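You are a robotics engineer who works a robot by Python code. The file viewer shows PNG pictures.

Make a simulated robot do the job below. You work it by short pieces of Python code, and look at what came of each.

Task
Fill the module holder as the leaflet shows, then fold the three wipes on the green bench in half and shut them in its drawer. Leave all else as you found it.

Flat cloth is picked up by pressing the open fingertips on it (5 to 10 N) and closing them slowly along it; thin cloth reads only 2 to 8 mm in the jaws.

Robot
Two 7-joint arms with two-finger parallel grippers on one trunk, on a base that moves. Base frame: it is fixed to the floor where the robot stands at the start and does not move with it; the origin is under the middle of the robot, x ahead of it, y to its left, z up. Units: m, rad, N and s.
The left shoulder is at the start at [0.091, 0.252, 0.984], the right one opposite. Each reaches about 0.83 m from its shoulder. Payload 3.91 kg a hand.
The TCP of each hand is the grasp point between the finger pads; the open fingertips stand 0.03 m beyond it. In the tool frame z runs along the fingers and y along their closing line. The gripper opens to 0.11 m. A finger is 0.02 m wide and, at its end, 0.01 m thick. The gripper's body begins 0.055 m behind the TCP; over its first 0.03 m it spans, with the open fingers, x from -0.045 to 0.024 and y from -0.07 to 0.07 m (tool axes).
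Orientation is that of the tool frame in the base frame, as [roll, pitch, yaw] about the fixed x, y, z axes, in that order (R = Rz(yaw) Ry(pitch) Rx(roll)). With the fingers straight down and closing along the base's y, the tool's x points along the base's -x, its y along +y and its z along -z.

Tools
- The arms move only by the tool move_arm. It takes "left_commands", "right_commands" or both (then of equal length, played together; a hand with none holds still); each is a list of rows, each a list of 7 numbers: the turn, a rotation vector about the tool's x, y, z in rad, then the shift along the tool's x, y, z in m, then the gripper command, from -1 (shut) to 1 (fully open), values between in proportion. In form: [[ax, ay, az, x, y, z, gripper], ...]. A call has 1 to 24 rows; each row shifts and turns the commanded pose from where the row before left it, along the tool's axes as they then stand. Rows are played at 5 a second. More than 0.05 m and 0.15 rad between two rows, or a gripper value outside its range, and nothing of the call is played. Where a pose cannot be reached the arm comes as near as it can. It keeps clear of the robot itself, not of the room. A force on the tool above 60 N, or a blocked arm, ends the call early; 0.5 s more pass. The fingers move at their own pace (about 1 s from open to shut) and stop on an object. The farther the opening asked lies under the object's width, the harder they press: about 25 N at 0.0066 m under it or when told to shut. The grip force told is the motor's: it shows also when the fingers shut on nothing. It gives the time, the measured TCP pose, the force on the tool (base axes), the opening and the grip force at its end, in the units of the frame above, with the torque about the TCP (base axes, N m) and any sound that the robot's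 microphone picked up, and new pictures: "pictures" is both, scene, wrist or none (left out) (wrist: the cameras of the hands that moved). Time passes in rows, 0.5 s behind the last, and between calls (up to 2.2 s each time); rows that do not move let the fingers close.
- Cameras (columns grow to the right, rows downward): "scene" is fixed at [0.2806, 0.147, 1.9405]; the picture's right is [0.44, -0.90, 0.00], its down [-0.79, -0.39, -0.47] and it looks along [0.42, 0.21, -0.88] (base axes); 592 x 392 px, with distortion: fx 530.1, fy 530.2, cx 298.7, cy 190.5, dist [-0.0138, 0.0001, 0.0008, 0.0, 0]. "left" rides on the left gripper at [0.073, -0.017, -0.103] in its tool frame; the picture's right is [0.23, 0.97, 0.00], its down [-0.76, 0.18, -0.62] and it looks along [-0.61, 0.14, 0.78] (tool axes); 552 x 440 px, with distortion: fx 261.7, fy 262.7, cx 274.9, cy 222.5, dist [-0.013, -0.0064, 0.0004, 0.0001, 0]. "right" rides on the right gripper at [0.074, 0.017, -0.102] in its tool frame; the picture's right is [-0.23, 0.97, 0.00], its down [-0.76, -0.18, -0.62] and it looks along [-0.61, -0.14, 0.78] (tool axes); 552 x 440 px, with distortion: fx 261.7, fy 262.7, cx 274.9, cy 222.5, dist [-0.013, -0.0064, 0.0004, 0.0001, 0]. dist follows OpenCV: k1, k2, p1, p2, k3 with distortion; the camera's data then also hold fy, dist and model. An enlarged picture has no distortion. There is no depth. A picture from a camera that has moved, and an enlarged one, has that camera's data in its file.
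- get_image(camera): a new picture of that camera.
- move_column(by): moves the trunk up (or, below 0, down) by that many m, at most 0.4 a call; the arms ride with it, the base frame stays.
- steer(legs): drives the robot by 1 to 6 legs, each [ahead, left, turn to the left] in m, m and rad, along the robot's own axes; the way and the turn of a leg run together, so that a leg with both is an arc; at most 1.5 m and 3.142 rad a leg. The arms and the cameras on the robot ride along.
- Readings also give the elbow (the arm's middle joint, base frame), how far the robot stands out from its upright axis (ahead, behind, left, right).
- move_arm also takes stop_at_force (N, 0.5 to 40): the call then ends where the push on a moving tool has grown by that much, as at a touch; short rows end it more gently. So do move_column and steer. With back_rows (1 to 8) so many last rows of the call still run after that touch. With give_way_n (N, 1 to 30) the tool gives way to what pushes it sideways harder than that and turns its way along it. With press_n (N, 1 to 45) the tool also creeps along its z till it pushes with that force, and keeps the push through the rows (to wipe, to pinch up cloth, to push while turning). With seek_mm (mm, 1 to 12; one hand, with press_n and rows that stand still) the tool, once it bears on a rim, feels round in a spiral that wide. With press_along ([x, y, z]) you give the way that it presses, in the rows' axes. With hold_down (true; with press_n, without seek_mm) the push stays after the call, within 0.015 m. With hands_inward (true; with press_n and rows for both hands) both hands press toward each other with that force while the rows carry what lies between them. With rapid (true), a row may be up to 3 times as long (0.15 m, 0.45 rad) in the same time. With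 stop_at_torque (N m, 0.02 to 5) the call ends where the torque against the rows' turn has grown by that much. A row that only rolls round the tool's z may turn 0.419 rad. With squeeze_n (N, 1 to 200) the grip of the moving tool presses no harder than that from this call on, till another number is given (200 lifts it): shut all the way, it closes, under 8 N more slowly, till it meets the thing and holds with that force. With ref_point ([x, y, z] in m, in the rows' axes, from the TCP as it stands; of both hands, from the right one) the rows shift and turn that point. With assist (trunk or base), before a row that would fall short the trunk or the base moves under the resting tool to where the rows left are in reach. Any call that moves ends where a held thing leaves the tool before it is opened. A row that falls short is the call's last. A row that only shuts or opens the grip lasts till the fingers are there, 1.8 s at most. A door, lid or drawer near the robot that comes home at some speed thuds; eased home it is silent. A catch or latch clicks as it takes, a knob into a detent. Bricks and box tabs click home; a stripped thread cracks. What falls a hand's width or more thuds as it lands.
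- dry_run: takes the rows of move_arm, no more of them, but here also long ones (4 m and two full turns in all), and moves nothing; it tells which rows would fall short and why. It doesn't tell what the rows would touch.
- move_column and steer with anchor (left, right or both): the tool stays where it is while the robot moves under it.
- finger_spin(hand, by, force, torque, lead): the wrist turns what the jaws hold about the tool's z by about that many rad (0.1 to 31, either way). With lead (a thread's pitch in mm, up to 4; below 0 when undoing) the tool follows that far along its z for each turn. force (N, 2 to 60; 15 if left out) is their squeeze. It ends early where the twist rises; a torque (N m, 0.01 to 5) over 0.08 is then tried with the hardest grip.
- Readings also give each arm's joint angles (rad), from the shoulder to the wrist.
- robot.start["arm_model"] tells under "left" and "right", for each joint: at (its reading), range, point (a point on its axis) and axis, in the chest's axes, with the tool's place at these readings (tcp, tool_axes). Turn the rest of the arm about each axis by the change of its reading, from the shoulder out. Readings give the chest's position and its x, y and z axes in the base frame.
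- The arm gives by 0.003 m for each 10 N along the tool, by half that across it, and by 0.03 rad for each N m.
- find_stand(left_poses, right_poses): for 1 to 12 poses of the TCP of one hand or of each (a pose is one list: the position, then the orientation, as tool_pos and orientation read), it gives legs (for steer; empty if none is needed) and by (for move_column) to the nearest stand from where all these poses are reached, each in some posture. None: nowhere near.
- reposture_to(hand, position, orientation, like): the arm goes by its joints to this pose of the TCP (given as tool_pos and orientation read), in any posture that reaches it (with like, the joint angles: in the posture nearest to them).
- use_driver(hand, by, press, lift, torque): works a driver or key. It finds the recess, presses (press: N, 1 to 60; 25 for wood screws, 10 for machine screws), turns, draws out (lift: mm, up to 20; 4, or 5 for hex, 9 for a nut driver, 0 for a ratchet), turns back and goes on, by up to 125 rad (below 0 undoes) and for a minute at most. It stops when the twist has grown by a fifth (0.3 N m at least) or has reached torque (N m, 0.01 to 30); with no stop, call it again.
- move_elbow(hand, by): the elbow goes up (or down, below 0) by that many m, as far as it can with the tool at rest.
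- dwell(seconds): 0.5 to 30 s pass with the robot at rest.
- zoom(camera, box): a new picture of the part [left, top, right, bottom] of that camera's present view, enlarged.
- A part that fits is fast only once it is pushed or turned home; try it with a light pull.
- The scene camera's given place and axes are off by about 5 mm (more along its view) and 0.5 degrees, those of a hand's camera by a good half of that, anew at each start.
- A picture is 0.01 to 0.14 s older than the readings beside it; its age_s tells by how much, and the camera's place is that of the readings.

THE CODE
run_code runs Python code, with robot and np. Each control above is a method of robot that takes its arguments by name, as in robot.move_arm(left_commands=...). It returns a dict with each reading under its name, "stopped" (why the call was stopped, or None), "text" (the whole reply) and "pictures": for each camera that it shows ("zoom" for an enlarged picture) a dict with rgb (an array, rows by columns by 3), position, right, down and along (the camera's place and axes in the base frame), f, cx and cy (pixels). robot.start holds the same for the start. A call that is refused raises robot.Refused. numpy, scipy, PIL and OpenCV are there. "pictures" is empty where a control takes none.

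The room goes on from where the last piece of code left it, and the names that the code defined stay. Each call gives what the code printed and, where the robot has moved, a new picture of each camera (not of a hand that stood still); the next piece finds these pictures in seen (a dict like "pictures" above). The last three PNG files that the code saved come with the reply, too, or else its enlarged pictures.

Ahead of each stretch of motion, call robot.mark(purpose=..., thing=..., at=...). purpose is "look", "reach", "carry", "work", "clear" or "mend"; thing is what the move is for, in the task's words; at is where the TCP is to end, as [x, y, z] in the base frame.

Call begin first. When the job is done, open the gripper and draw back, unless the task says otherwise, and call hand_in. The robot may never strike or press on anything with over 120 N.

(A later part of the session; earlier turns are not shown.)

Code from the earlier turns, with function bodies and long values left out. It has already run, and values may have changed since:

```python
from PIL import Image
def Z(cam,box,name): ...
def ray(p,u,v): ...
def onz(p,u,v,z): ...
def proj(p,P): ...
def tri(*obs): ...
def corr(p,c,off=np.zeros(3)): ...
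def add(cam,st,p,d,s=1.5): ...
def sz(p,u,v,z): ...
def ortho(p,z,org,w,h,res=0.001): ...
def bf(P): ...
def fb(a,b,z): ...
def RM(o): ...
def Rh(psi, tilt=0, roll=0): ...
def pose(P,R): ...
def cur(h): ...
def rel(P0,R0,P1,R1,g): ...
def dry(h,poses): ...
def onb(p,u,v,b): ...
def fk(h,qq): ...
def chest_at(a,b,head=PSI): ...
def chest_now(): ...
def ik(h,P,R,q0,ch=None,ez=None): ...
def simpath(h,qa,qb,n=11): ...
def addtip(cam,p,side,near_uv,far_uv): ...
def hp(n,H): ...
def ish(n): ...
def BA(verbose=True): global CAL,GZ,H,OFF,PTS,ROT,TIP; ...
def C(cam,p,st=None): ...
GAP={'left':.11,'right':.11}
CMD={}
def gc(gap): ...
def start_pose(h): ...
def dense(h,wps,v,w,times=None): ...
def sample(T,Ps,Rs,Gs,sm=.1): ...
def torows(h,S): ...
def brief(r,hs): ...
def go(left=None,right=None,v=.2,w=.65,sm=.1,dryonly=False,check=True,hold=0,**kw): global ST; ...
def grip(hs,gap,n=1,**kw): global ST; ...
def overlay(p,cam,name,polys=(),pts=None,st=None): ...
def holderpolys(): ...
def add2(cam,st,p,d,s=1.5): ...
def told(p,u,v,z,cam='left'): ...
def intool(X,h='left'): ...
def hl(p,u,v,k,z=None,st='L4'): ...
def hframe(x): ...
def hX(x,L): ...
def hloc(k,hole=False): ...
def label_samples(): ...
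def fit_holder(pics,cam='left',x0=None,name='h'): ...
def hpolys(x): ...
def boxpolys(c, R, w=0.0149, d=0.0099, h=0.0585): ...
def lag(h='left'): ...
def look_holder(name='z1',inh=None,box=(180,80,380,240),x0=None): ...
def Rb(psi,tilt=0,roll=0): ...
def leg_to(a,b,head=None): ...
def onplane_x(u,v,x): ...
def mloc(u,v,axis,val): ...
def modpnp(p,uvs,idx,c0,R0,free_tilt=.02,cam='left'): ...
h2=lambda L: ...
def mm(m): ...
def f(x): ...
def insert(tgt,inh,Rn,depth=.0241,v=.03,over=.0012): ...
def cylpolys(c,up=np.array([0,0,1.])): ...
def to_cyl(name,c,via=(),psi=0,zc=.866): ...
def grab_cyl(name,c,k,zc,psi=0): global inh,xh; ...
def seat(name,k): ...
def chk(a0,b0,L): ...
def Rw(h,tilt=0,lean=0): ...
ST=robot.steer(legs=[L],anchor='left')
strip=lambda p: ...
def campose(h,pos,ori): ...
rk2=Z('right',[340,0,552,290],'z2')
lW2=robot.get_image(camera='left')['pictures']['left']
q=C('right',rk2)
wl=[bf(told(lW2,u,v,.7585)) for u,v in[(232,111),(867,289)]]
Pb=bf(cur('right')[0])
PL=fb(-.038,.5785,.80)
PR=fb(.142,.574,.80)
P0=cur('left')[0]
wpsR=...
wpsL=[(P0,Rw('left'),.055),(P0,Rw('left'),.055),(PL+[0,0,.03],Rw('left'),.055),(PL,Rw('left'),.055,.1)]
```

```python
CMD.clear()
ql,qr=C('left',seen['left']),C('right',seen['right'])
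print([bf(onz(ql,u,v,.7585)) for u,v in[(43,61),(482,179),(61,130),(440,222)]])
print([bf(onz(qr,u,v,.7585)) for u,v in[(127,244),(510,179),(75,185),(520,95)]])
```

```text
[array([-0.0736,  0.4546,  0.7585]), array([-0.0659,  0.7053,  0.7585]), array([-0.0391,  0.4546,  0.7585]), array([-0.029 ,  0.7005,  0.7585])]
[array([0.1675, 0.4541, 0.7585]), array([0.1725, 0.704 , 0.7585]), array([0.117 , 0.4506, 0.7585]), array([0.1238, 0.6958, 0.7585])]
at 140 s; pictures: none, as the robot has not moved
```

```python
PL=fb(-.036,.5778,.791);PR=fb(.137,.5755,.7915)
go(left=[(PL,Rw('left'),.055)],right=[(PR,Rw('right'),.055)],v=.04,sm=.05)
robot.mark(purpose='work',thing='white wipe',at=[float(x) for x in (PL+PR)/2])
def pinch(g0=.055,n_still=5,press=7,**kw):
    global ST
    gs=[g0]*n_still+list(np.linspace(g0,.013,7)[1:])+[0,0,0]
    rows=[[0,0,0,0,0,0,gc(g)] for g in gs]
    ST=robot.move_arm(left_commands=rows,right_commands=rows,press_n=press,**kw)
    GAP['left']=GAP['right']=0;CMD.clear();brief(ST,['left','right'])
pinch()
```

```text
t 140.4 stopped None
 left [0.5368, 0.2174, 0.7908] bf [-0.036   0.578   0.7908] ori [3.141, -0.003, 1.901] F [0.4, 0.1, -0.5] T [-0.01, 0.05, 0.0] gap 0.0547 gf 0.0 q [2.135, 0.208, -1.436, 1.045, 1.445, -1.641, -0.737]
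 right [0.5891, 0.0523, 0.7917] bf [0.1371 0.5753 0.7917] ori [-3.136, 0.0, 1.89] F [-0.1, 0.6, 0.0] T [-0.08, 0.0, 0.0] gap 0.0536 gf 0.0 q [2.119, 0.213, -1.401, 1.061, -1.717, 1.66, -0.731]
  | left joints allow a turn about the tool's z of: [2.269, -3.665]
  | right joints allow a turn about the tool's z of: [3.84, -2.269]
t 149.4 stopped None
 left [0.5365, 0.2166, 0.7895] bf [-0.0354  0.5775  0.7895] ori [3.139, 0.002, 1.897] F [-0.2, -1.0, 6.6] T [-0.03, 0.07, -0.01] gap 0.0029 gf 4.1 q [2.129, 0.208, -1.431, 1.044, 1.443, -1.635, -0.744]
 right [0.589, 0.053, 0.7887] bf [0.1365 0.5754 0.7887] ori [3.14, -0.002, 1.894] F [0.8, 1.2, 8.0] T [-0.12, 0.07, 0.03] gap 0.0034 gf 4.9 q [2.114, 0.215, -1.403, 1.063, -1.724, 1.651, -0.733]
  | left_mean force: [-0.07, -0.75, 6.67]
  | right_mean force: [0.18, 1.19, 6.72]
  | left joints allow a turn about the tool's z of: [2.269, -3.84]
  | right joints allow a turn about the tool's z of: [3.84, -2.269]
at 149 s; pictures: scene, right, left
```

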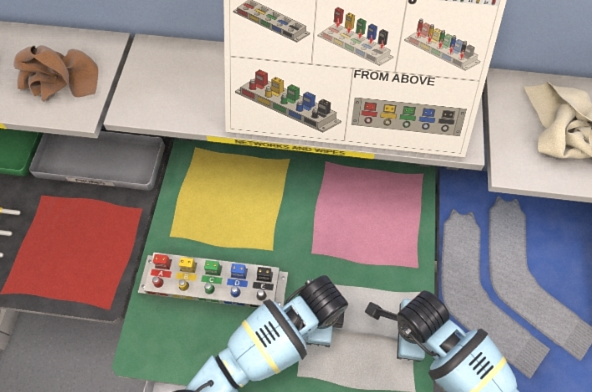

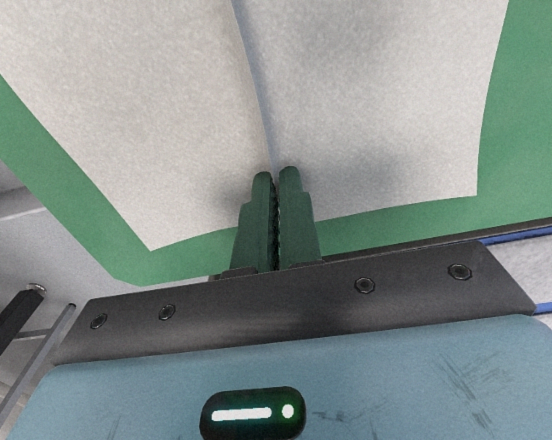

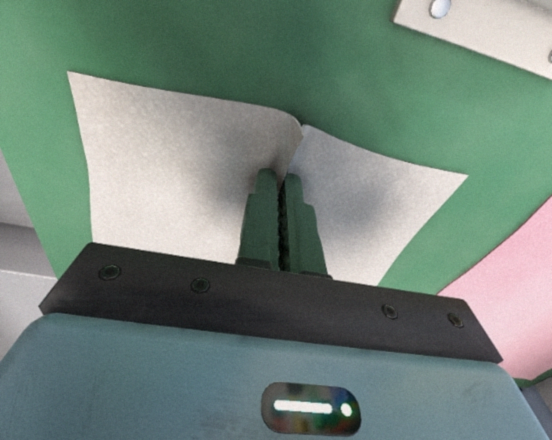

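```python
z1=Z('left',[210,100,350,212],'z1');z2=Z('right',[210,110,350,222],'z2');z3=Z('scene',[280,262,440,392],'z3')
ql,qr=C('left',seen['left']),C('right',seen['right'])
print([bf(onz(ql,u,v,.7585)) for u,v in[(67,70),(468,175)]],[bf(onz(qr,u,v,.7585)) for u,v in[(151,251),(478,196)]])
print(ST['text'])
```

```text
[array([-0.0719,  0.4711,  0.7585]), array([-0.0678,  0.6836,  0.7585])] [array([0.1685, 0.4744, 0.7585]), array([0.1721, 0.6892, 0.7585])]
time_s: 149.4
left_tool_pos: [0.5365, 0.2166, 0.7895]
left_orientation: [3.139, 0.002, 1.897]
left_contact_force: [-0.2, -1.0, 6.6]
left_mean force: [-0.07, -0.75, 6.67]
left_torque: [-0.03, 0.07, -0.01]
left_finger_gap: 0.0029
left_gripper_force: 4.1
left_joint angles: [2.129, 0.208, -1.431, 1.044, 1.443, -1.635, -0.744]
left_elbow: [0.2539, 0.3389, 0.9619]
right_tool_pos: [0.589, 0.053, 0.7887]
right_orientation: [3.14, -0.002, 1.894]
right_contact_force: [0.8, 1.2, 8.0]
right_mean force: [0.18, 1.19, 6.72]
right_torque: [-0.12, 0.07, 0.03]
right_finger_gap: 0.0034
right_gripper_force: 4.9
right_joint angles: [2.114, 0.215, -1.403, 1.063, -1.724, 1.651, -0.733]
right_elbow: [0.4403, -0.2161, 0.9579]
left joints allow a turn about the tool's z of: [2.269, -3.84]
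right joints allow a turn about the tool's z of: [3.84, -2.269]
trunk travel left (down, up): [-0.243, 0.271]
robot x, y, heading: [-0.0535, -0.0724, 0.324]
stands out: [0.71, 0.32, 0.37, 0.37]
chest position: [0.017, -0.0485, 0.9964]
chest axes: [[0.7619, 0.2562, -0.5949], [-0.3188, 0.9478, 0.0], [0.5639, 0.1896, 0.8038]]
at 149 s; pictures: z1.png, z2.png, z3.png
```

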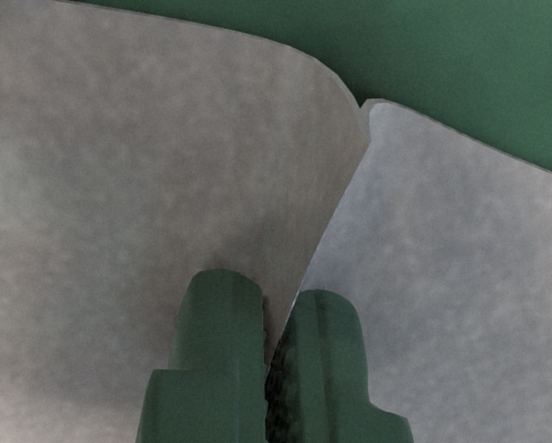

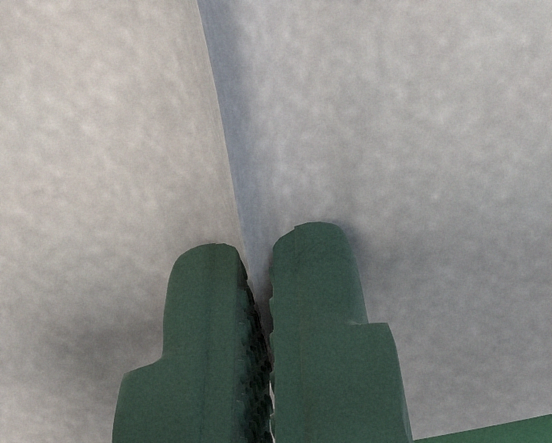

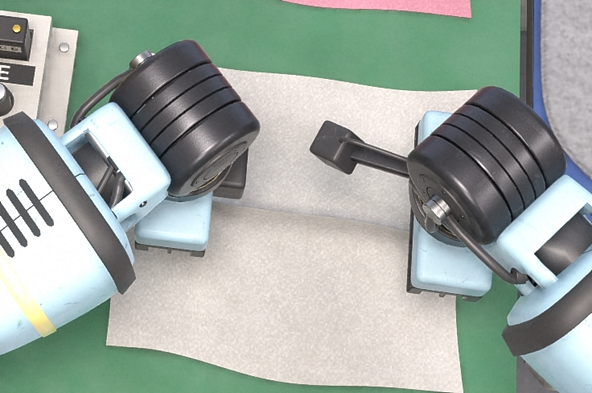

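```python
Pl,Rl=cur('left');Pr,Rr=cur('right')
robot.mark(purpose='work',thing='white wipe',at=[float(x) for x in fb(.05,.56,.917)])
go(left=[(Pl+fb(.001,0,.03),Rw('left'),0,.06),(Pl+fb(.002,-.015,.13),Rw('left'))],right=[(Pr+fb(-.001,0,.03),Rw('right'),0,.06),(Pr+fb(-.002,-.013,.13),Rw('right'))],v=.12)
z3=Z('scene',[280,262,440,392],'z3')
```

```text
t 151.7 stopped None
 left [0.5235, 0.2104, 0.9147] bf [-0.0336  0.5632  0.9147] ori [-3.136, -0.007, 1.894] F [0.4, 0.3, -0.9] T [-0.04, 0.04, 0.0] gap 0.0027 gf 3.2 q [2.311, 0.195, -1.36, 1.044, 1.543, -1.831, -0.717]
 right [0.5754, 0.0512, 0.9142] bf [0.1338 0.562  0.9142] ori [-3.14, 0.0, 1.894] F [-0.1, 1.0, -0.2] T [-0.12, 0.01, 0.0] gap 0.0027 gf 3.4 q [2.318, 0.206, -1.377, 1.061, -1.578, 1.815, -0.703]
  | left joints allow a turn about the tool's z of: [2.269, -3.665]
  | right joints allow a turn about the tool's z of: [3.665, -2.269]
at 152 s; pictures: scene, right, left, z3.png
```

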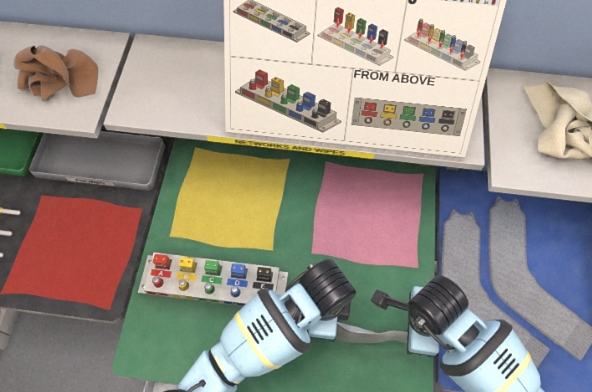

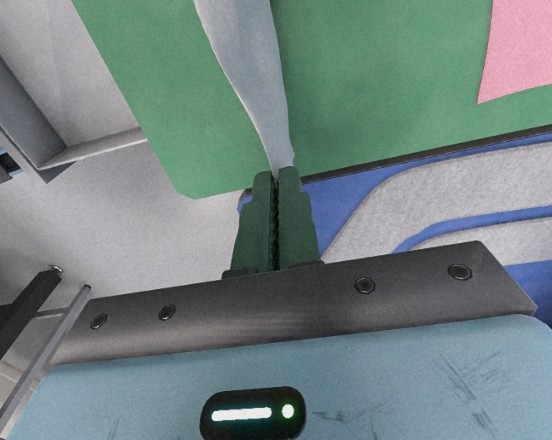

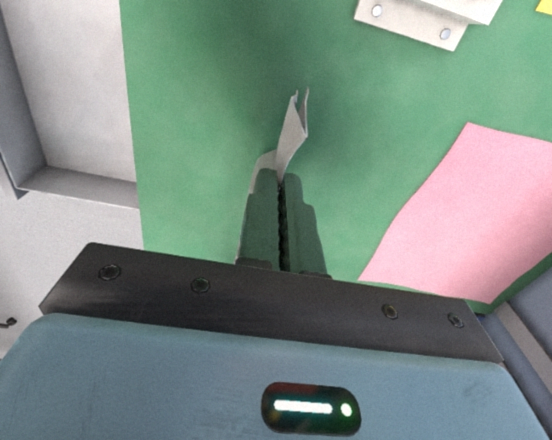

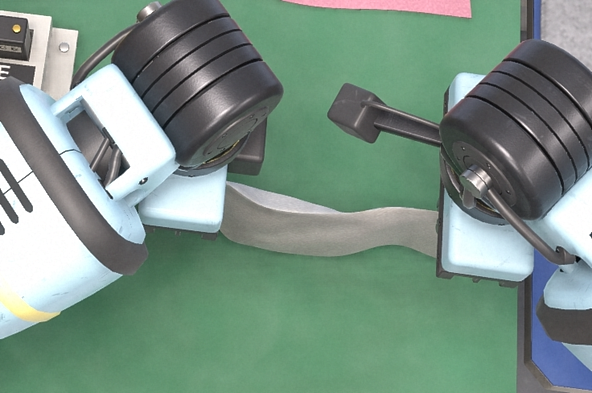

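```python
z1=Z('left',[0,120,120,216],'z1');z2=Z('right',[0,100,150,220],'z2');z3=Z('left',[230,70,350,190],'z3')
```

```text
at 152 s; pictures: z1.png, z2.png, z3.png
```

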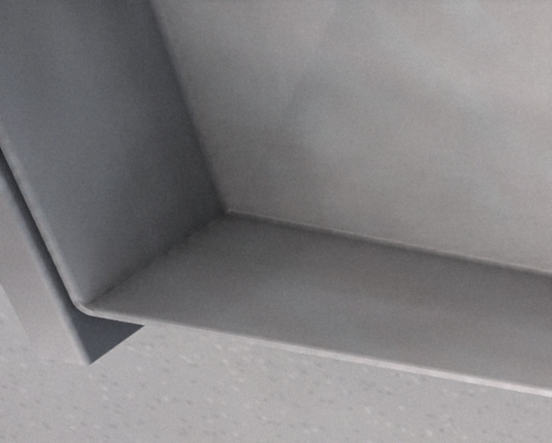

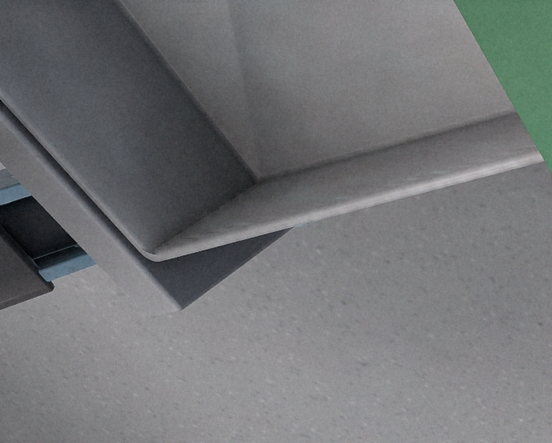

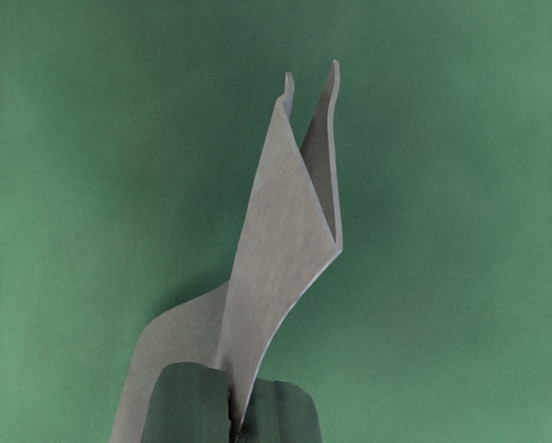

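```python
for n,a,b in[('floor',(227,211),(256,181)),('top',(84,305),(150,252)),('panel',(90,364),(183,309))]:
    X,e=tri((C('left',z1),*a),(C('right',z2),*b));print(n,bf(X),e)
CMD.clear()
def both(L,half,ac):
    # L: list of (da, b, z, lean, gap, v)
    return {h:[(fb(ac+da+s*half,b,z),Rw(h,0,ln),g,v) for da,b,z,ln,g,v in L] for h,s in(('left',-1),('right',1))}
LAY=[(0,.402,.905,0,0,.15),(0,.402,.803,0,0,.13),(0,.29,.698,6,0,.08)]
S=go(**both(LAY,.0855,.005),dryonly=True)
```

```text
floor [0.1303 0.2596 0.6713] [0.0008, 0.0008]
top [0.1318 0.2586 0.73  ] [0.0012, 0.0012]
panel [0.153  0.2539 0.7314] [0.0012, 0.0012]
22 rows: every row is in reach
at 152 s; pictures: scene
```

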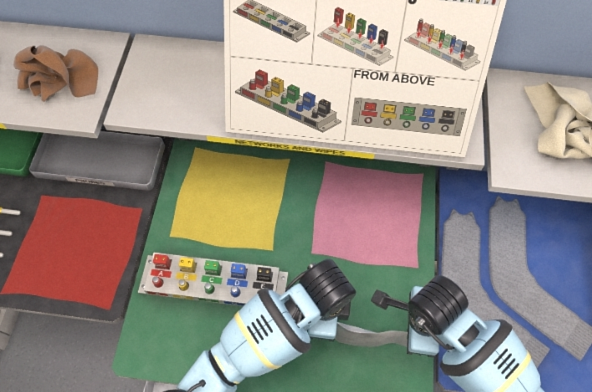

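```python
robot.mark(purpose='carry',thing='white wipe',at=[float(x) for x in fb(-.002,.296,.707)])
LAY=[(0,.403,.905,0,0,.15),(0,.404,.812,0,0,.12),(0,.296,.707,6,0,.07)]
go(**both(LAY,.086,-.002))
z1=Z('left',[150,20,480,284],'z1')
```

```text
t 157.1 stopped None
 left [0.2535, 0.1765, 0.7075] bf [-0.087   0.2964  0.7075] ori [3.039, 0.002, 1.894] F [0.6, 0.1, 0.0] T [-0.01, 0.07, 0.0] gap 0.0027 gf 3.4 q [1.969, 0.709, -1.66, 2.372, 1.164, -1.541, 0.108]
 right [0.3084, 0.0134, 0.708] bf [0.0851 0.2967 0.708 ] ori [3.04, 0.002, 1.89] F [0.5, 0.4, 2.6] T [-0.07, 0.06, 0.0] gap 0.0027 gf 3.8 q [2.035, 0.342, -1.709, 2.178, -1.915, 1.538, 0.295]
  | left joints allow a turn about the tool's z of: [3.491, -3.142]
  | right joints allow a turn about the tool's z of: [2.967, -3.316]
at 157 s; pictures: scene, right, left, z1.png
```

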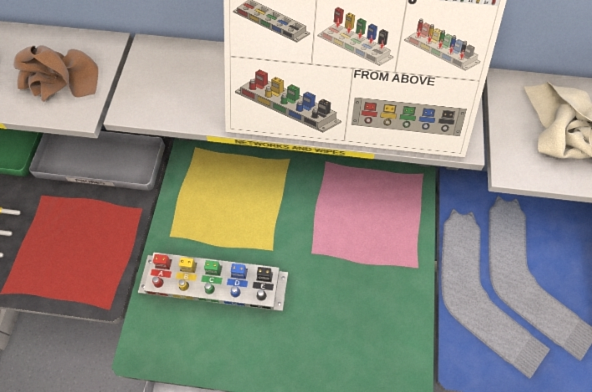

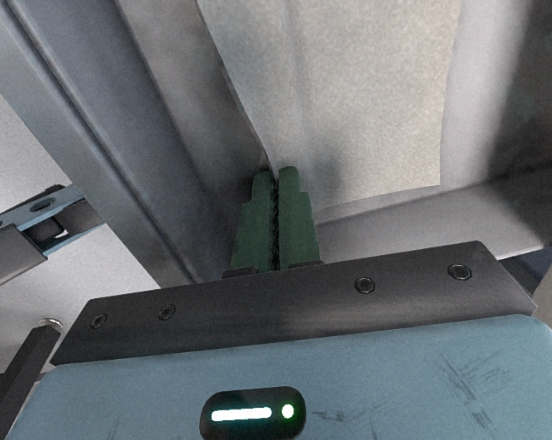

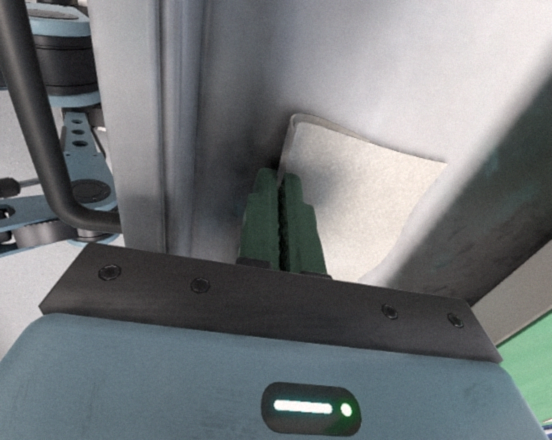

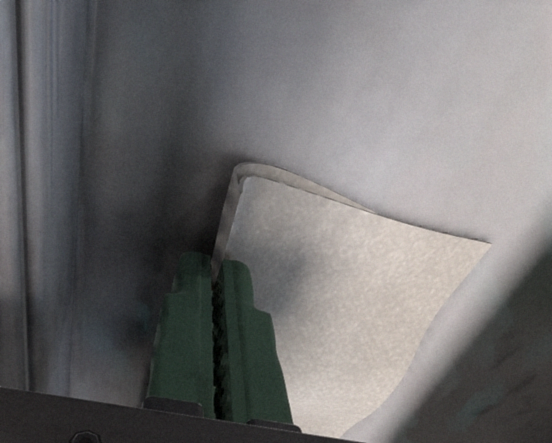

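```python
robot.mark(purpose='clear',thing='white wipe',at=[float(x) for x in fb(-.002,.3,.78)])
grip(['left','right'],.02)
go(**both([(0,.291,.73,6,.02,.07),(0,.30,.785,2,.03,.14)],.086,-.002))
```

```text
t 157.8 stopped None
 left [0.2535, 0.1766, 0.7074] bf [-0.0871  0.2964  0.7074] ori [3.039, 0.002, 1.894] F [0.7, 0.4, -0.3] T [-0.05, 0.09, 0.0] gap 0.0196 gf 0.1 q [1.969, 0.709, -1.66, 2.372, 1.164, -1.543, 0.108]
 right [0.3082, 0.0133, 0.708] bf [0.0851 0.2965 0.708 ] ori [3.04, 0.004, 1.89] F [0.3, 0.7, 0.3] T [-0.1, 0.06, -0.01] gap 0.0197 gf 0.0 q [2.035, 0.342, -1.709, 2.178, -1.915, 1.538, 0.295]
  | left_mean force: [0.61, 0.25, -0.18]
  | right_mean force: [0.35, 0.59, 1.21]
  | left joints allow a turn about the tool's z of: [3.491, -3.142]
  | right joints allow a turn about the tool's z of: [2.967, -3.316]
t 159.5 stopped None
 left [0.257, 0.1779, 0.7853] bf [-0.0873  0.3001  0.7853] ori [3.103, 0.003, 1.894] F [0.4, -0.2, -0.4] T [0.02, 0.04, 0.0] gap 0.0304 gf 0.1 q [2.119, 0.714, -1.513, 2.368, 1.484, -1.618, 0.077]
 right [0.3116, 0.0151, 0.7859] bf [0.0845 0.3003 0.7859] ori [3.105, 0.002, 1.892] F [0.3, 0.5, -0.2] T [-0.06, 0.07, -0.01] gap 0.0295 gf 0.1 q [2.155, 0.351, -1.55, 2.173, -1.648, 1.611, 0.251]
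  | left joints allow a turn about the tool's z of: [2.967, -2.967]
  | right joints allow a turn about the tool's z of: [2.793, -3.142]
at 159 s; pictures: scene, right, left
```

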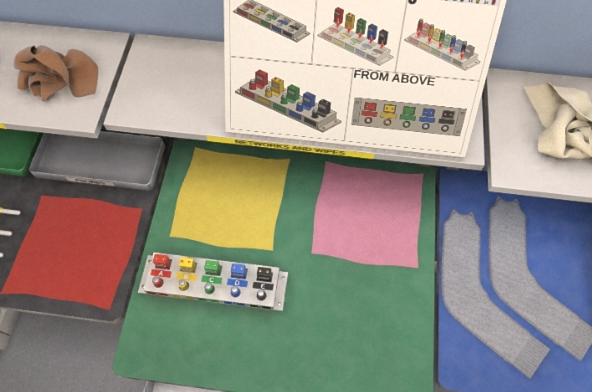

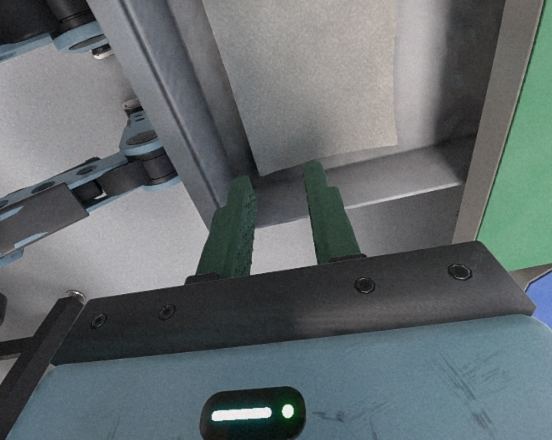

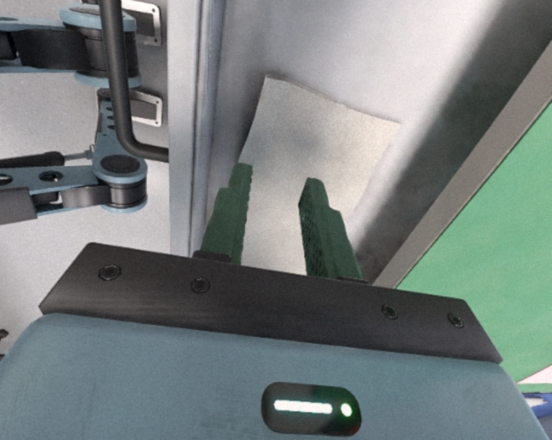

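```python
ql,qr=C('left',seen['left']),C('right',seen['right'])
print([bf(onz(ql,u,v,.672)) for u,v in[(266,76),(402,124)]],[bf(onz(qr,u,v,.672)) for u,v in[(260,176),(396,144)]])
z1=Z('left',[240,50,420,194],'z1');z2=Z('right',[230,60,420,212],'z2')
x,y,th=ST['robot x, y, heading'];print(bf([x,y,0]))
for db in(.24,.25,.26):
    o=fb(0,-db,0)
    wl=[(fb(-.07,.34,.835),Rw('left'),.05),(fb(-.036,.871,.815)+o,Rw('left'),.055),(fb(-.036,.871,.787)+o,Rw('left'),.055)]
    wr=[(fb(.10,.34,.835),Rw('right'),.05),(fb(.137,.868,.815)+o,Rw('right'),.055),(fb(.137,.868,.787)+o,Rw('right'),.055)]
    go(left=wl,right=wr,dryonly=True)
```

```text
[array([-0.1273,  0.2873,  0.672 ]), array([-0.1181,  0.405 ,  0.672 ])] [array([0.1196, 0.2785, 0.672 ]), array([0.1192, 0.4007, 0.672 ])]
[ 0.0517 -0.0737  0.    ]
12 rows: every row is in reach
12 rows: every row is in reach
12 rows: every row is in reach
at 159 s; pictures: scene, z1.png, z2.png
```

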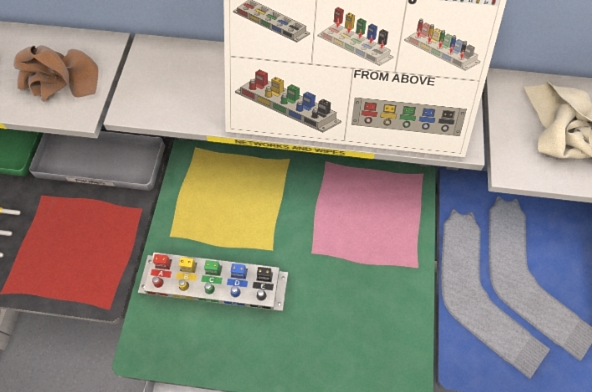

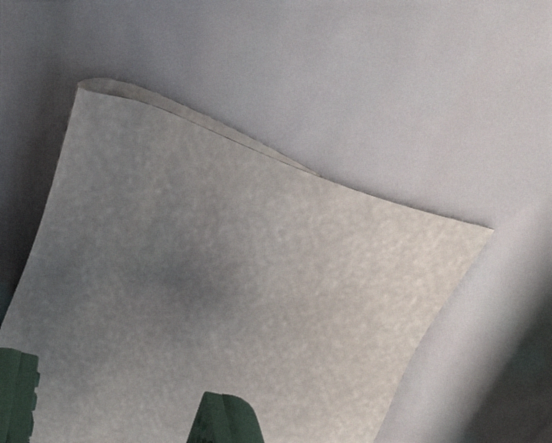

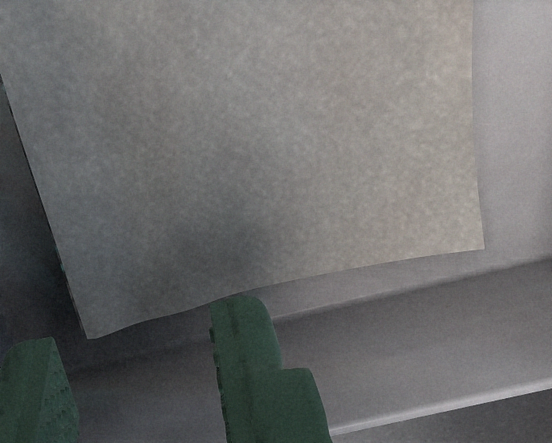

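```python
db=.25;o=fb(0,-db,0)
robot.mark(purpose='reach',thing='pink wipe',at=[float(x) for x in fb(.05,.87,.79)])
wl=[(fb(-.075,.345,.835),Rw('left'),.04),(fb(-.036,.871,.815)+o,Rw('left'),.055)]
wr=[(fb(.097,.345,.835),Rw('right'),.04),(fb(.137,.868,.815)+o,Rw('right'),.055)]
go(left=wl,right=wr,v=.2)
ST=robot.steer(legs=[[db,0,0]]);CMD.clear();brief(ST,['left','right']);print(ST['robot x, y, heading'],bf(ST['robot x, y, heading'][:2]+[0]))
```

```text
t 162.1 stopped None
 left [0.5776, 0.2305, 0.8164] bf [-0.0355  0.6209  0.8164] ori [-3.138, 0.002, 1.89] F [0.5, -0.1, -0.2] T [0.0, 0.06, 0.0] gap 0.0533 gf 0.1 q [2.215, 0.035, -1.471, 0.635, 1.497, -1.635, -0.977]
 right [0.63, 0.0643, 0.8156] bf [0.1387 0.6179 0.8156] ori [3.141, 0.002, 1.892] F [0.3, 0.4, -0.1] T [-0.06, 0.05, 0.0] gap 0.0536 gf 0.0 q [2.224, 0.068, -1.51, 0.696, -1.611, 1.621, -0.941]
  | left joints allow a turn about the tool's z of: [1.92, -4.014]
  | right joints allow a turn about the tool's z of: [3.84, -1.92]
t 164.2 stopped None
 left [0.8127, 0.3098, 0.8157] bf [-0.0362  0.869   0.8157] ori [-3.14, 0.002, 1.892] F [0.3, 0.7, -0.1] T [-0.09, 0.03, -0.01] gap 0.0533 gf 0.0 q [2.213, 0.037, -1.471, 0.637, 1.496, -1.634, -0.976]
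 right [0.865, 0.1434, 0.8153] bf [0.1382 0.8658 0.8153] ori [3.14, 0.002, 1.892] F [-0.2, 0.3, -0.2] T [-0.05, -0.01, 0.0] gap 0.0536 gf 0.0 q [2.224, 0.068, -1.511, 0.7, -1.611, 1.621, -0.937]
[0.1835, 0.0074, 0.322] [0.0512 0.1764 0.    ]
at 164 s; pictures: scene, right, left
```

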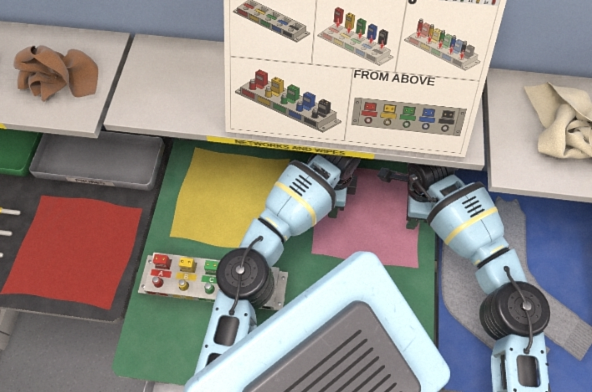

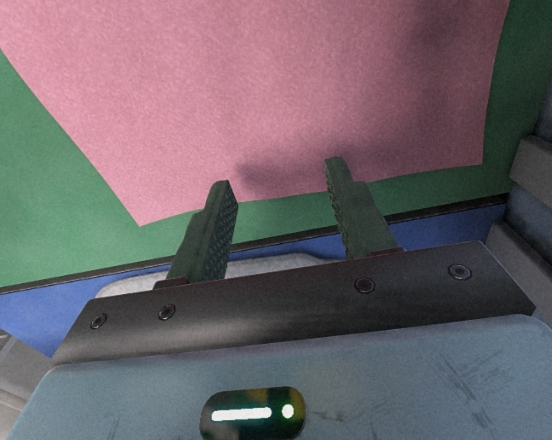

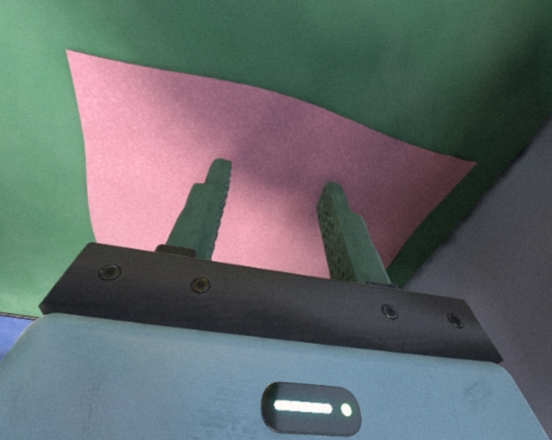

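```python
ql,qr=C('left',seen['left']),C('right',seen['right'])
print([bf(onz(ql,u,v,.7585)) for u,v in[(66,49),(477,162),(80,120),(441,199)]])
print([bf(onz(qr,u,v,.7585)) for u,v in[(139,226),(483,163),(95,173),(489,95)]])
```

```text
[array([-0.0757,  0.7472,  0.7585]), array([-0.0691,  0.9986,  0.7585]), array([-0.0382,  0.7468,  0.7585]), array([-0.0375,  0.993 ,  0.7585])]
[array([0.1647, 0.7465, 0.7585]), array([0.169 , 0.9965, 0.7585]), array([0.116 , 0.7425, 0.7585]), array([0.1248, 0.99  , 0.7585])]
at 164 s; pictures: none, as the robot has not moved
```

```python
PL=fb(-.037,.870,.7915);PR=fb(.134,.868,.7915)
go(left=[(PL,Rw('left'),.055)],right=[(PR,Rw('right'),.055)],v=.06,sm=.06)
robot.mark(purpose='work',thing='pink wipe',at=[float(x) for x in (PL+PR)/2])
pinch(n_still=4)
z1=Z('left',[210,100,350,212],'z1');z2=Z('right',[210,110,350,222],'z2')
```

```text
t 165.5 stopped None
 left [0.8137, 0.3112, 0.7913] bf [-0.0372  0.8704  0.7913] ori [-3.14, 0.002, 1.89] F [0.3, 0.0, -0.2] T [-0.01, 0.03, 0.0] gap 0.0533 gf 0.0 q [2.175, 0.037, -1.473, 0.632, 1.475, -1.6, -0.983]
 right [0.8652, 0.1484, 0.7914] bf [0.1335 0.8676 0.7914] ori [3.14, 0.004, 1.892] F [0.0, 0.6, -0.4] T [-0.08, 0.02, 0.01] gap 0.0536 gf 0.0 q [2.189, 0.047, -1.522, 0.668, -1.625, 1.585, -0.948]
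  | left joints allow a turn about the tool's z of: [1.92, -4.014]
  | right joints allow a turn about the tool's z of: [3.84, -1.92]
t 173.7 stopped None
 left [0.8129, 0.3103, 0.7897] bf [-0.0366  0.8693  0.7897] ori [3.136, 0.001, 1.889] F [-1.4, -0.2, 6.1] T [0.06, 0.13, 0.0] gap 0.0022 gf 25.6 q [2.168, 0.038, -1.468, 0.642, 1.464, -1.595, -0.977]
 right [0.8653, 0.1483, 0.7884] bf [0.1337 0.8677 0.7884] ori [3.14, 0.0, 1.895] F [1.2, 0.6, 8.2] T [-0.12, 0.03, 0.01] gap 0.0029 gf 5.0 q [2.182, 0.044, -1.522, 0.658, -1.627, 1.578, -0.956]
  | left_mean force: [-0.86, -0.47, 6.69]
  | right_mean force: [0.46, 0.59, 6.6]
  | left joints allow a turn about the tool's z of: [1.92, -4.014]
  | right joints allow a turn about the tool's z of: [3.84, -1.92]
at 174 s; pictures: scene, right, left, z1.png, z2.png
```

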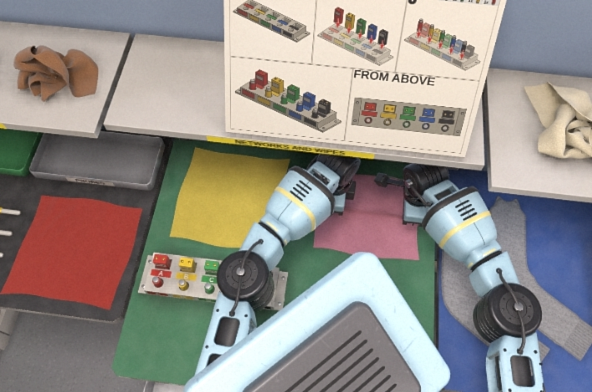

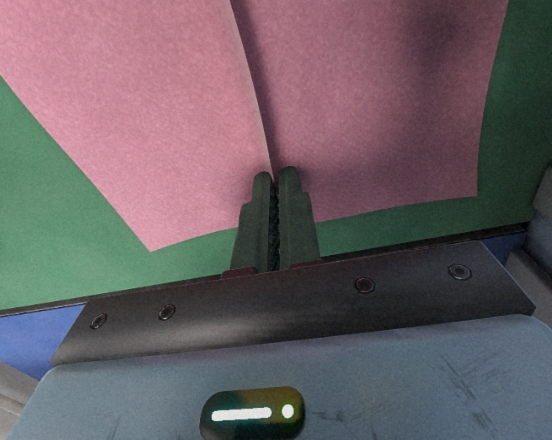

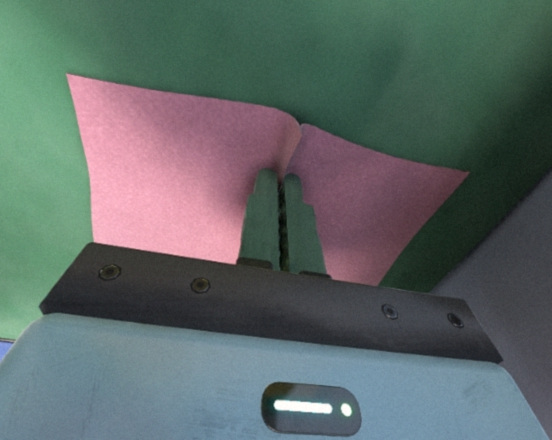

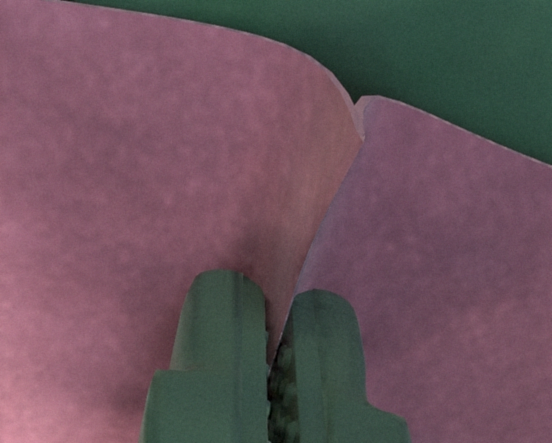

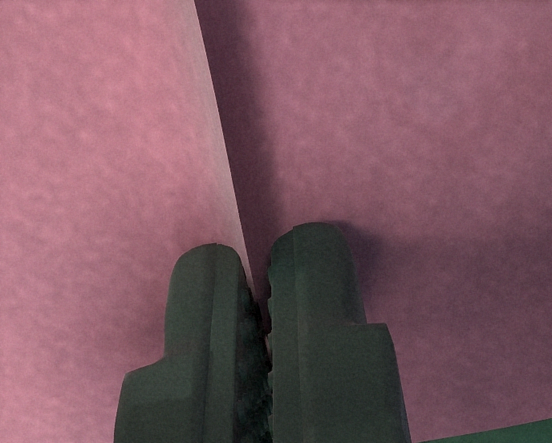

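```python
def sync_pressed():
    for h in('left','right'): P,R=cur(h);CMD[h]=(P-[0,0,.0046],R)
sync_pressed()
ac=.0485;half=.085
robot.mark(purpose='work',thing='pink wipe',at=[float(x) for x in fb(ac,.653,.917)])
go(**both([(0,.8685,.82,0,0,.07),(0,.86,.862,0,0,.11),(0,.765,.868,0,0,.12),(0,.70,.918,0,0,.13),(0,.653,.918,0,0,.13)],half,ac))
z3=Z('scene',[280,200,440,306],'z3')
```

```text
t 177.2 stopped None
 left [0.6092, 0.2418, 0.919] bf [-0.0362  0.6544  0.919 ] ori [-3.14, 0.0, 1.899] F [0.4, -0.1, -0.2] T [0.02, 0.05, 0.0] gap 0.0022 gf 24.3 q [2.405, 0.471, -1.429, 1.819, 1.803, -1.749, -0.185]
 right [0.6623, 0.0803, 0.918] bf [0.1338 0.6536 0.918 ] ori [-3.142, 0.0, 1.894] F [0.3, 0.3, -0.1] T [-0.04, 0.07, 0.0] gap 0.0027 gf 4.3 q [2.405, 0.466, -1.431, 1.822, -1.342, 1.744, -0.182]
  | left joints allow a turn about the tool's z of: [2.793, -3.316]
  | right joints allow a turn about the tool's z of: [3.316, -2.793]
at 178 s; pictures: scene, right, left, z3.png
```

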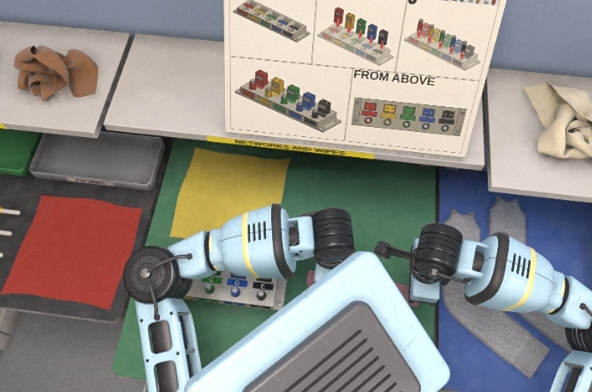

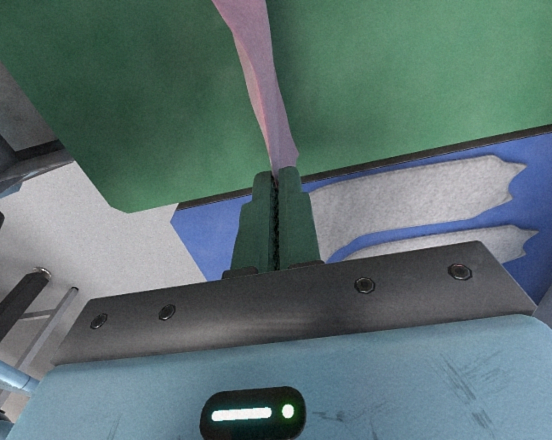

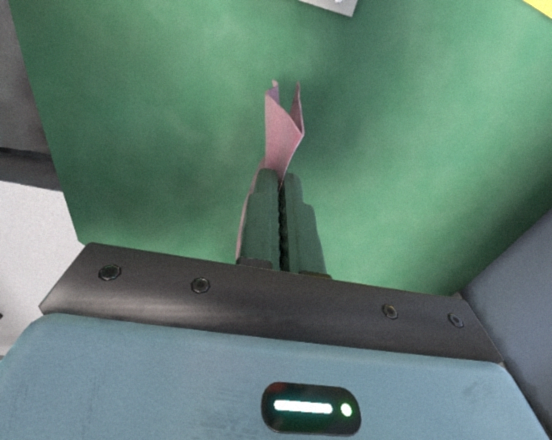

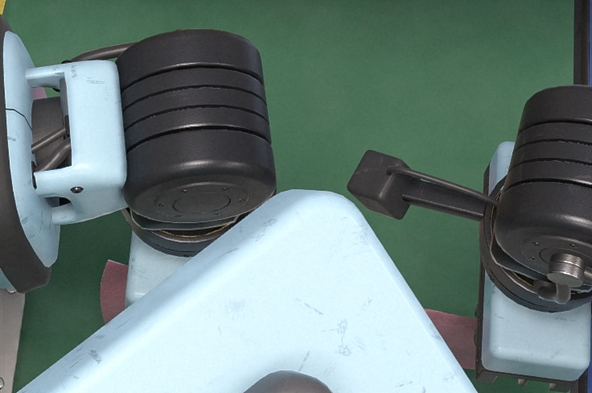

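```python
robot.mark(purpose='carry',thing='pink wipe',at=[float(x) for x in fb(-.002,.297,.715)])
ST=robot.steer(legs=[[-.25,.051,0]]);CMD.clear();brief(ST,['left','right']);print(ST['robot x, y, heading'],bf(ST['robot x, y, heading'][:2]+[0]))
```

```text
t 180.0 stopped None
 left [0.3565, 0.2104, 0.9194] bf [-0.0865  0.4048  0.9194] ori [-3.14, 0.0, 1.899] F [0.3, 0.1, -0.1] T [-0.02, 0.04, 0.0] gap 0.0022 gf 24.8 q [2.405, 0.469, -1.429, 1.817, 1.801, -1.749, -0.187]
 right [0.4094, 0.0491, 0.9183] bf [0.0832 0.4038 0.9183] ori [-3.14, 0.0, 1.896] F [0.2, 0.3, -0.1] T [-0.03, 0.06, 0.0] gap 0.0027 gf 4.3 q [2.405, 0.464, -1.431, 1.819, -1.34, 1.745, -0.183]
[-0.0719, -0.027, 0.325] [ 0.0028 -0.0768  0.    ]
at 180 s; pictures: scene, right, left
```

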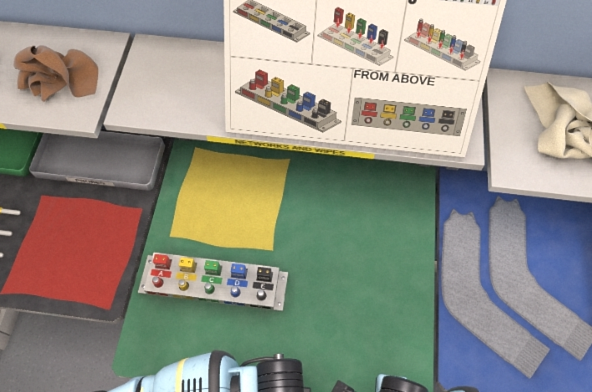

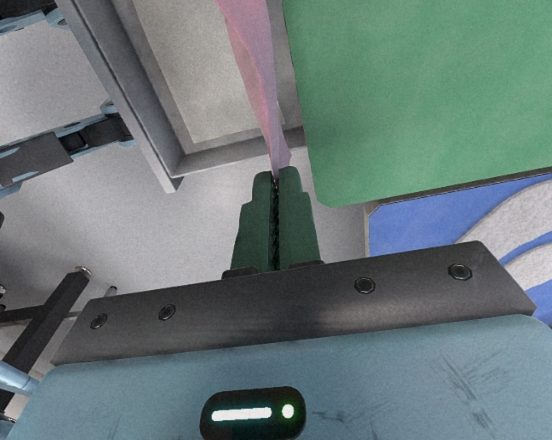

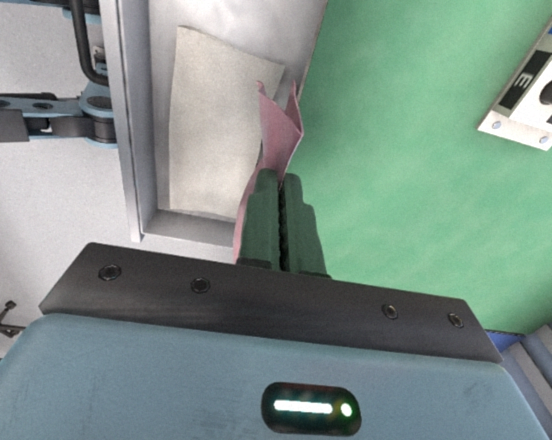

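```python
ql=C('left',seen['left']);print(bf(onz(ql,143,231,.727)),[bf(onz(ql,u,v,.672)) for u,v in[(179,25),(286,66),(169,209)]])
LAY=[(0,.398,.88,0,0,.12),(0,.404,.818,0,0,.12),(0,.297,.714,6,0,.07)]
go(**both(LAY,.085,-.002))
```

```text
[0.1293 0.2535 0.727 ] [array([-0.1301,  0.2866,  0.672 ]), array([-0.1194,  0.4089,  0.672 ]), array([0.1237, 0.2743, 0.672 ])]
t 185.6 stopped None
 left [0.2533, 0.1772, 0.7141] bf [-0.0878  0.2964  0.7141] ori [3.042, 0.0, 1.894] F [0.8, 0.3, 0.0] T [-0.05, 0.11, 0.0] gap 0.0022 gf 25.5 q [2.075, 0.52, -1.73, 2.292, 1.234, -1.501, 0.227]
 right [0.3082, 0.0153, 0.714] bf [0.0832 0.2972 0.714 ] ori [3.039, -0.005, 1.894] F [-0.1, 0.3, -0.1] T [-0.02, 0.01, 0.0] gap 0.0027 gf 4.2 q [2.073, 0.51, -1.728, 2.286, -1.911, 1.501, 0.237]
  | left joints allow a turn about the tool's z of: [3.316, -2.967]
  | right joints allow a turn about the tool's z of: [2.967, -3.316]
at 186 s; pictures: scene, right, left
```

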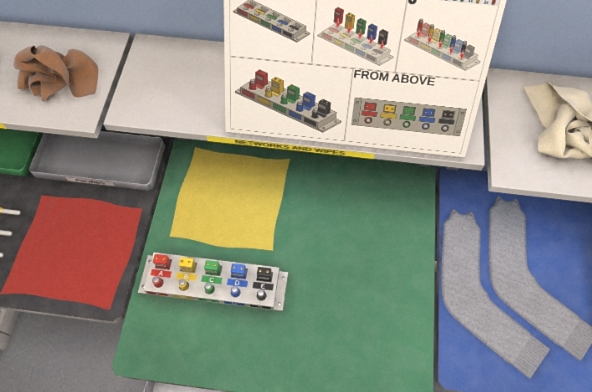

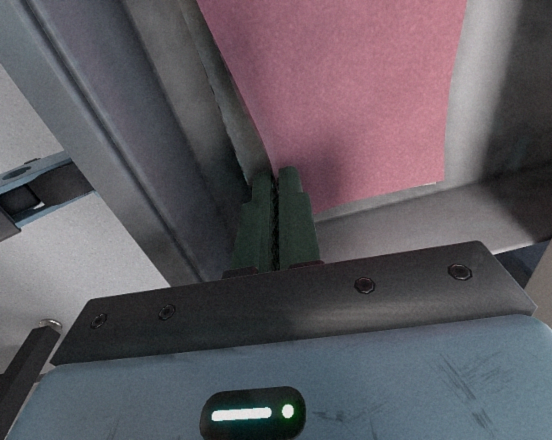

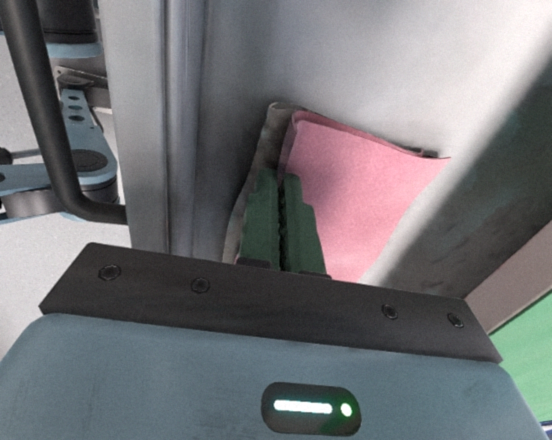

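```python
robot.mark(purpose='clear',thing='pink wipe',at=[float(x) for x in fb(-.002,.31,.8)])
grip(['left','right'],.02)
go(**both([(0,.292,.737,6,.02,.07),(0,.305,.795,2,.03,.14)],.085,-.002))
z1=Z('left',[240,40,420,184],'z1');z2=Z('right',[230,50,420,202],'z2')
```

```text
t 186.3 stopped None
 left [0.2533, 0.1772, 0.7141] bf [-0.0878  0.2964  0.7141] ori [3.042, 0.0, 1.894] F [0.6, 0.2, 0.0] T [-0.02, 0.09, 0.0] gap 0.0203 gf 0.1 q [2.075, 0.52, -1.73, 2.292, 1.236, -1.501, 0.227]
 right [0.3081, 0.0152, 0.7139] bf [0.0833 0.297  0.7139] ori [3.039, 0.003, 1.894] F [0.3, 0.7, -0.2] T [-0.09, 0.06, 0.0] gap 0.0196 gf 0.0 q [2.073, 0.503, -1.73, 2.285, -1.908, 1.51, 0.239]
  | left_mean force: [0.78, 0.2, -0.09]
  | right_mean force: [0.11, 0.54, -0.22]
  | left joints allow a turn about the tool's z of: [3.316, -2.967]
  | right joints allow a turn about the tool's z of: [2.967, -3.316]
t 188.0 stopped None
 left [0.2621, 0.1789, 0.795] bf [-0.0866  0.3053  0.795 ] ori [3.11, 0.002, 1.893] F [0.8, -0.1, -0.5] T [0.02, 0.1, -0.01] gap 0.0305 gf 0.1 q [2.196, 0.532, -1.557, 2.26, 1.536, -1.587, 0.155]
 right [0.3157, 0.0179, 0.7951] bf [0.0831 0.3051 0.7951] ori [3.105, 0.004, 1.894] F [0.3, 0.3, -0.3] T [-0.05, 0.04, -0.01] gap 0.03 gf 0.0 q [2.208, 0.517, -1.567, 2.257, -1.606, 1.583, 0.169]
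  | left joints allow a turn about the tool's z of: [3.142, -2.793]
  | right joints allow a turn about the tool's z of: [2.793, -3.142]
at 188 s; pictures: scene, right, left, z1.png, z2.png
```

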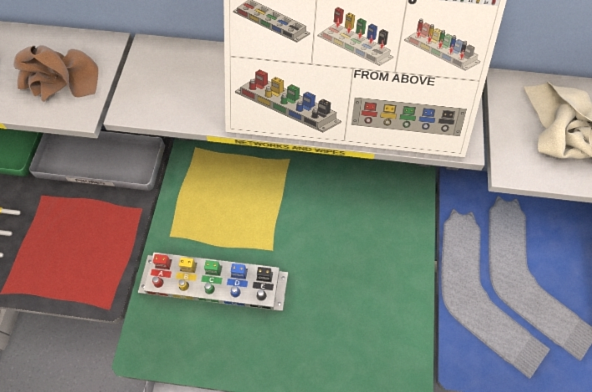

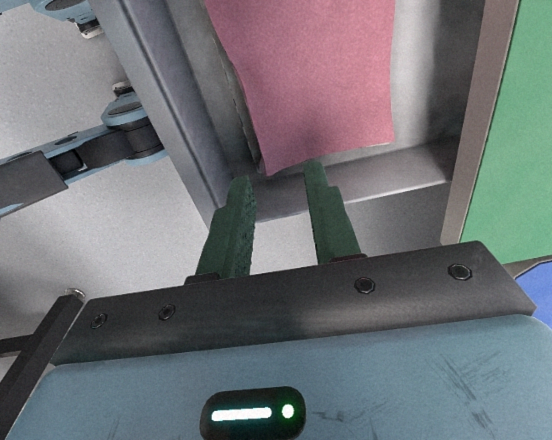

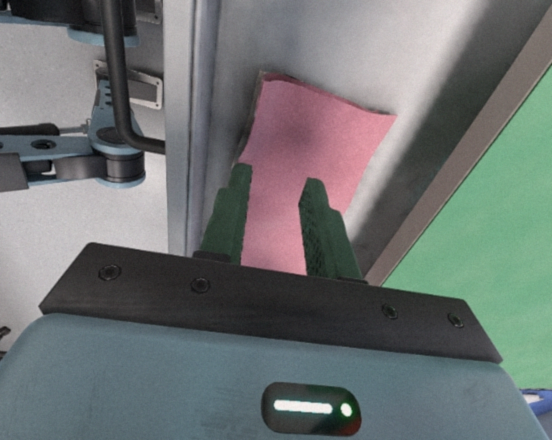

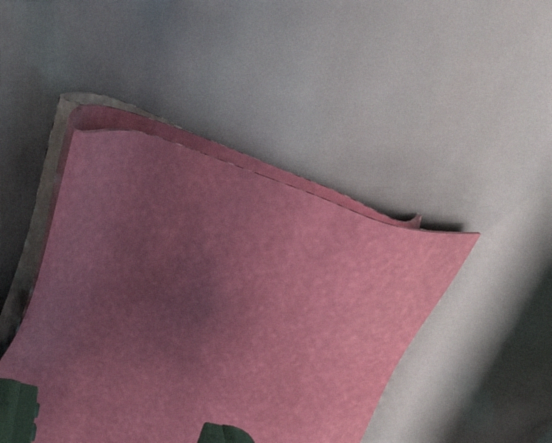

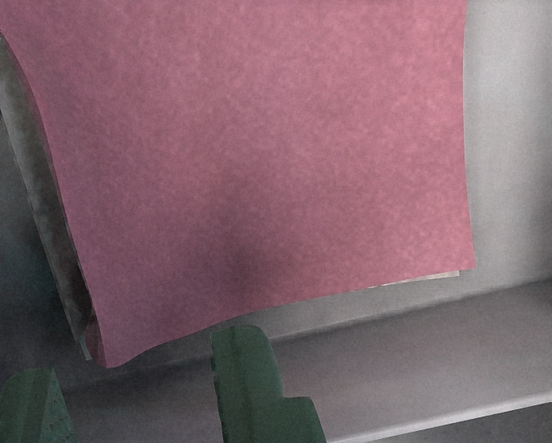

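```python
z1=Z('left',[335,75,415,139],'z1');z2=Z('left',[225,55,325,135],'z2');z3=Z('right',[190,40,310,190],'z3')
for p,n in((z1,'z1'),(z2,'z2'),(z3,'z3')):
    im=np.clip(255*(p['rgb']/255.*1.15)**0.8,0,255).astype(np.uint8);Image.fromarray(im).resize((im.shape[1]*2,im.shape[0]*2),Image.BICUBIC).save(n+'.png')
ql,qr=C('left',seen['left']),C('right',seen['right'])
print([bf(onz(ql,u,v,.678)) for u,v in[(264,82),(396,116),(377,110)]],[bf(onz(qr,u,v,.678)) for u,v in[(267,176),(393,142)]])
```

```text
[array([-0.122 ,  0.2911,  0.678 ]), array([-0.1219,  0.4024,  0.678 ]), array([-0.1227,  0.3846,  0.678 ])] [array([0.1218, 0.2893, 0.678 ]), array([0.1169, 0.4042, 0.678 ])]
at 188 s; pictures: z1.png, z2.png, z3.png
```

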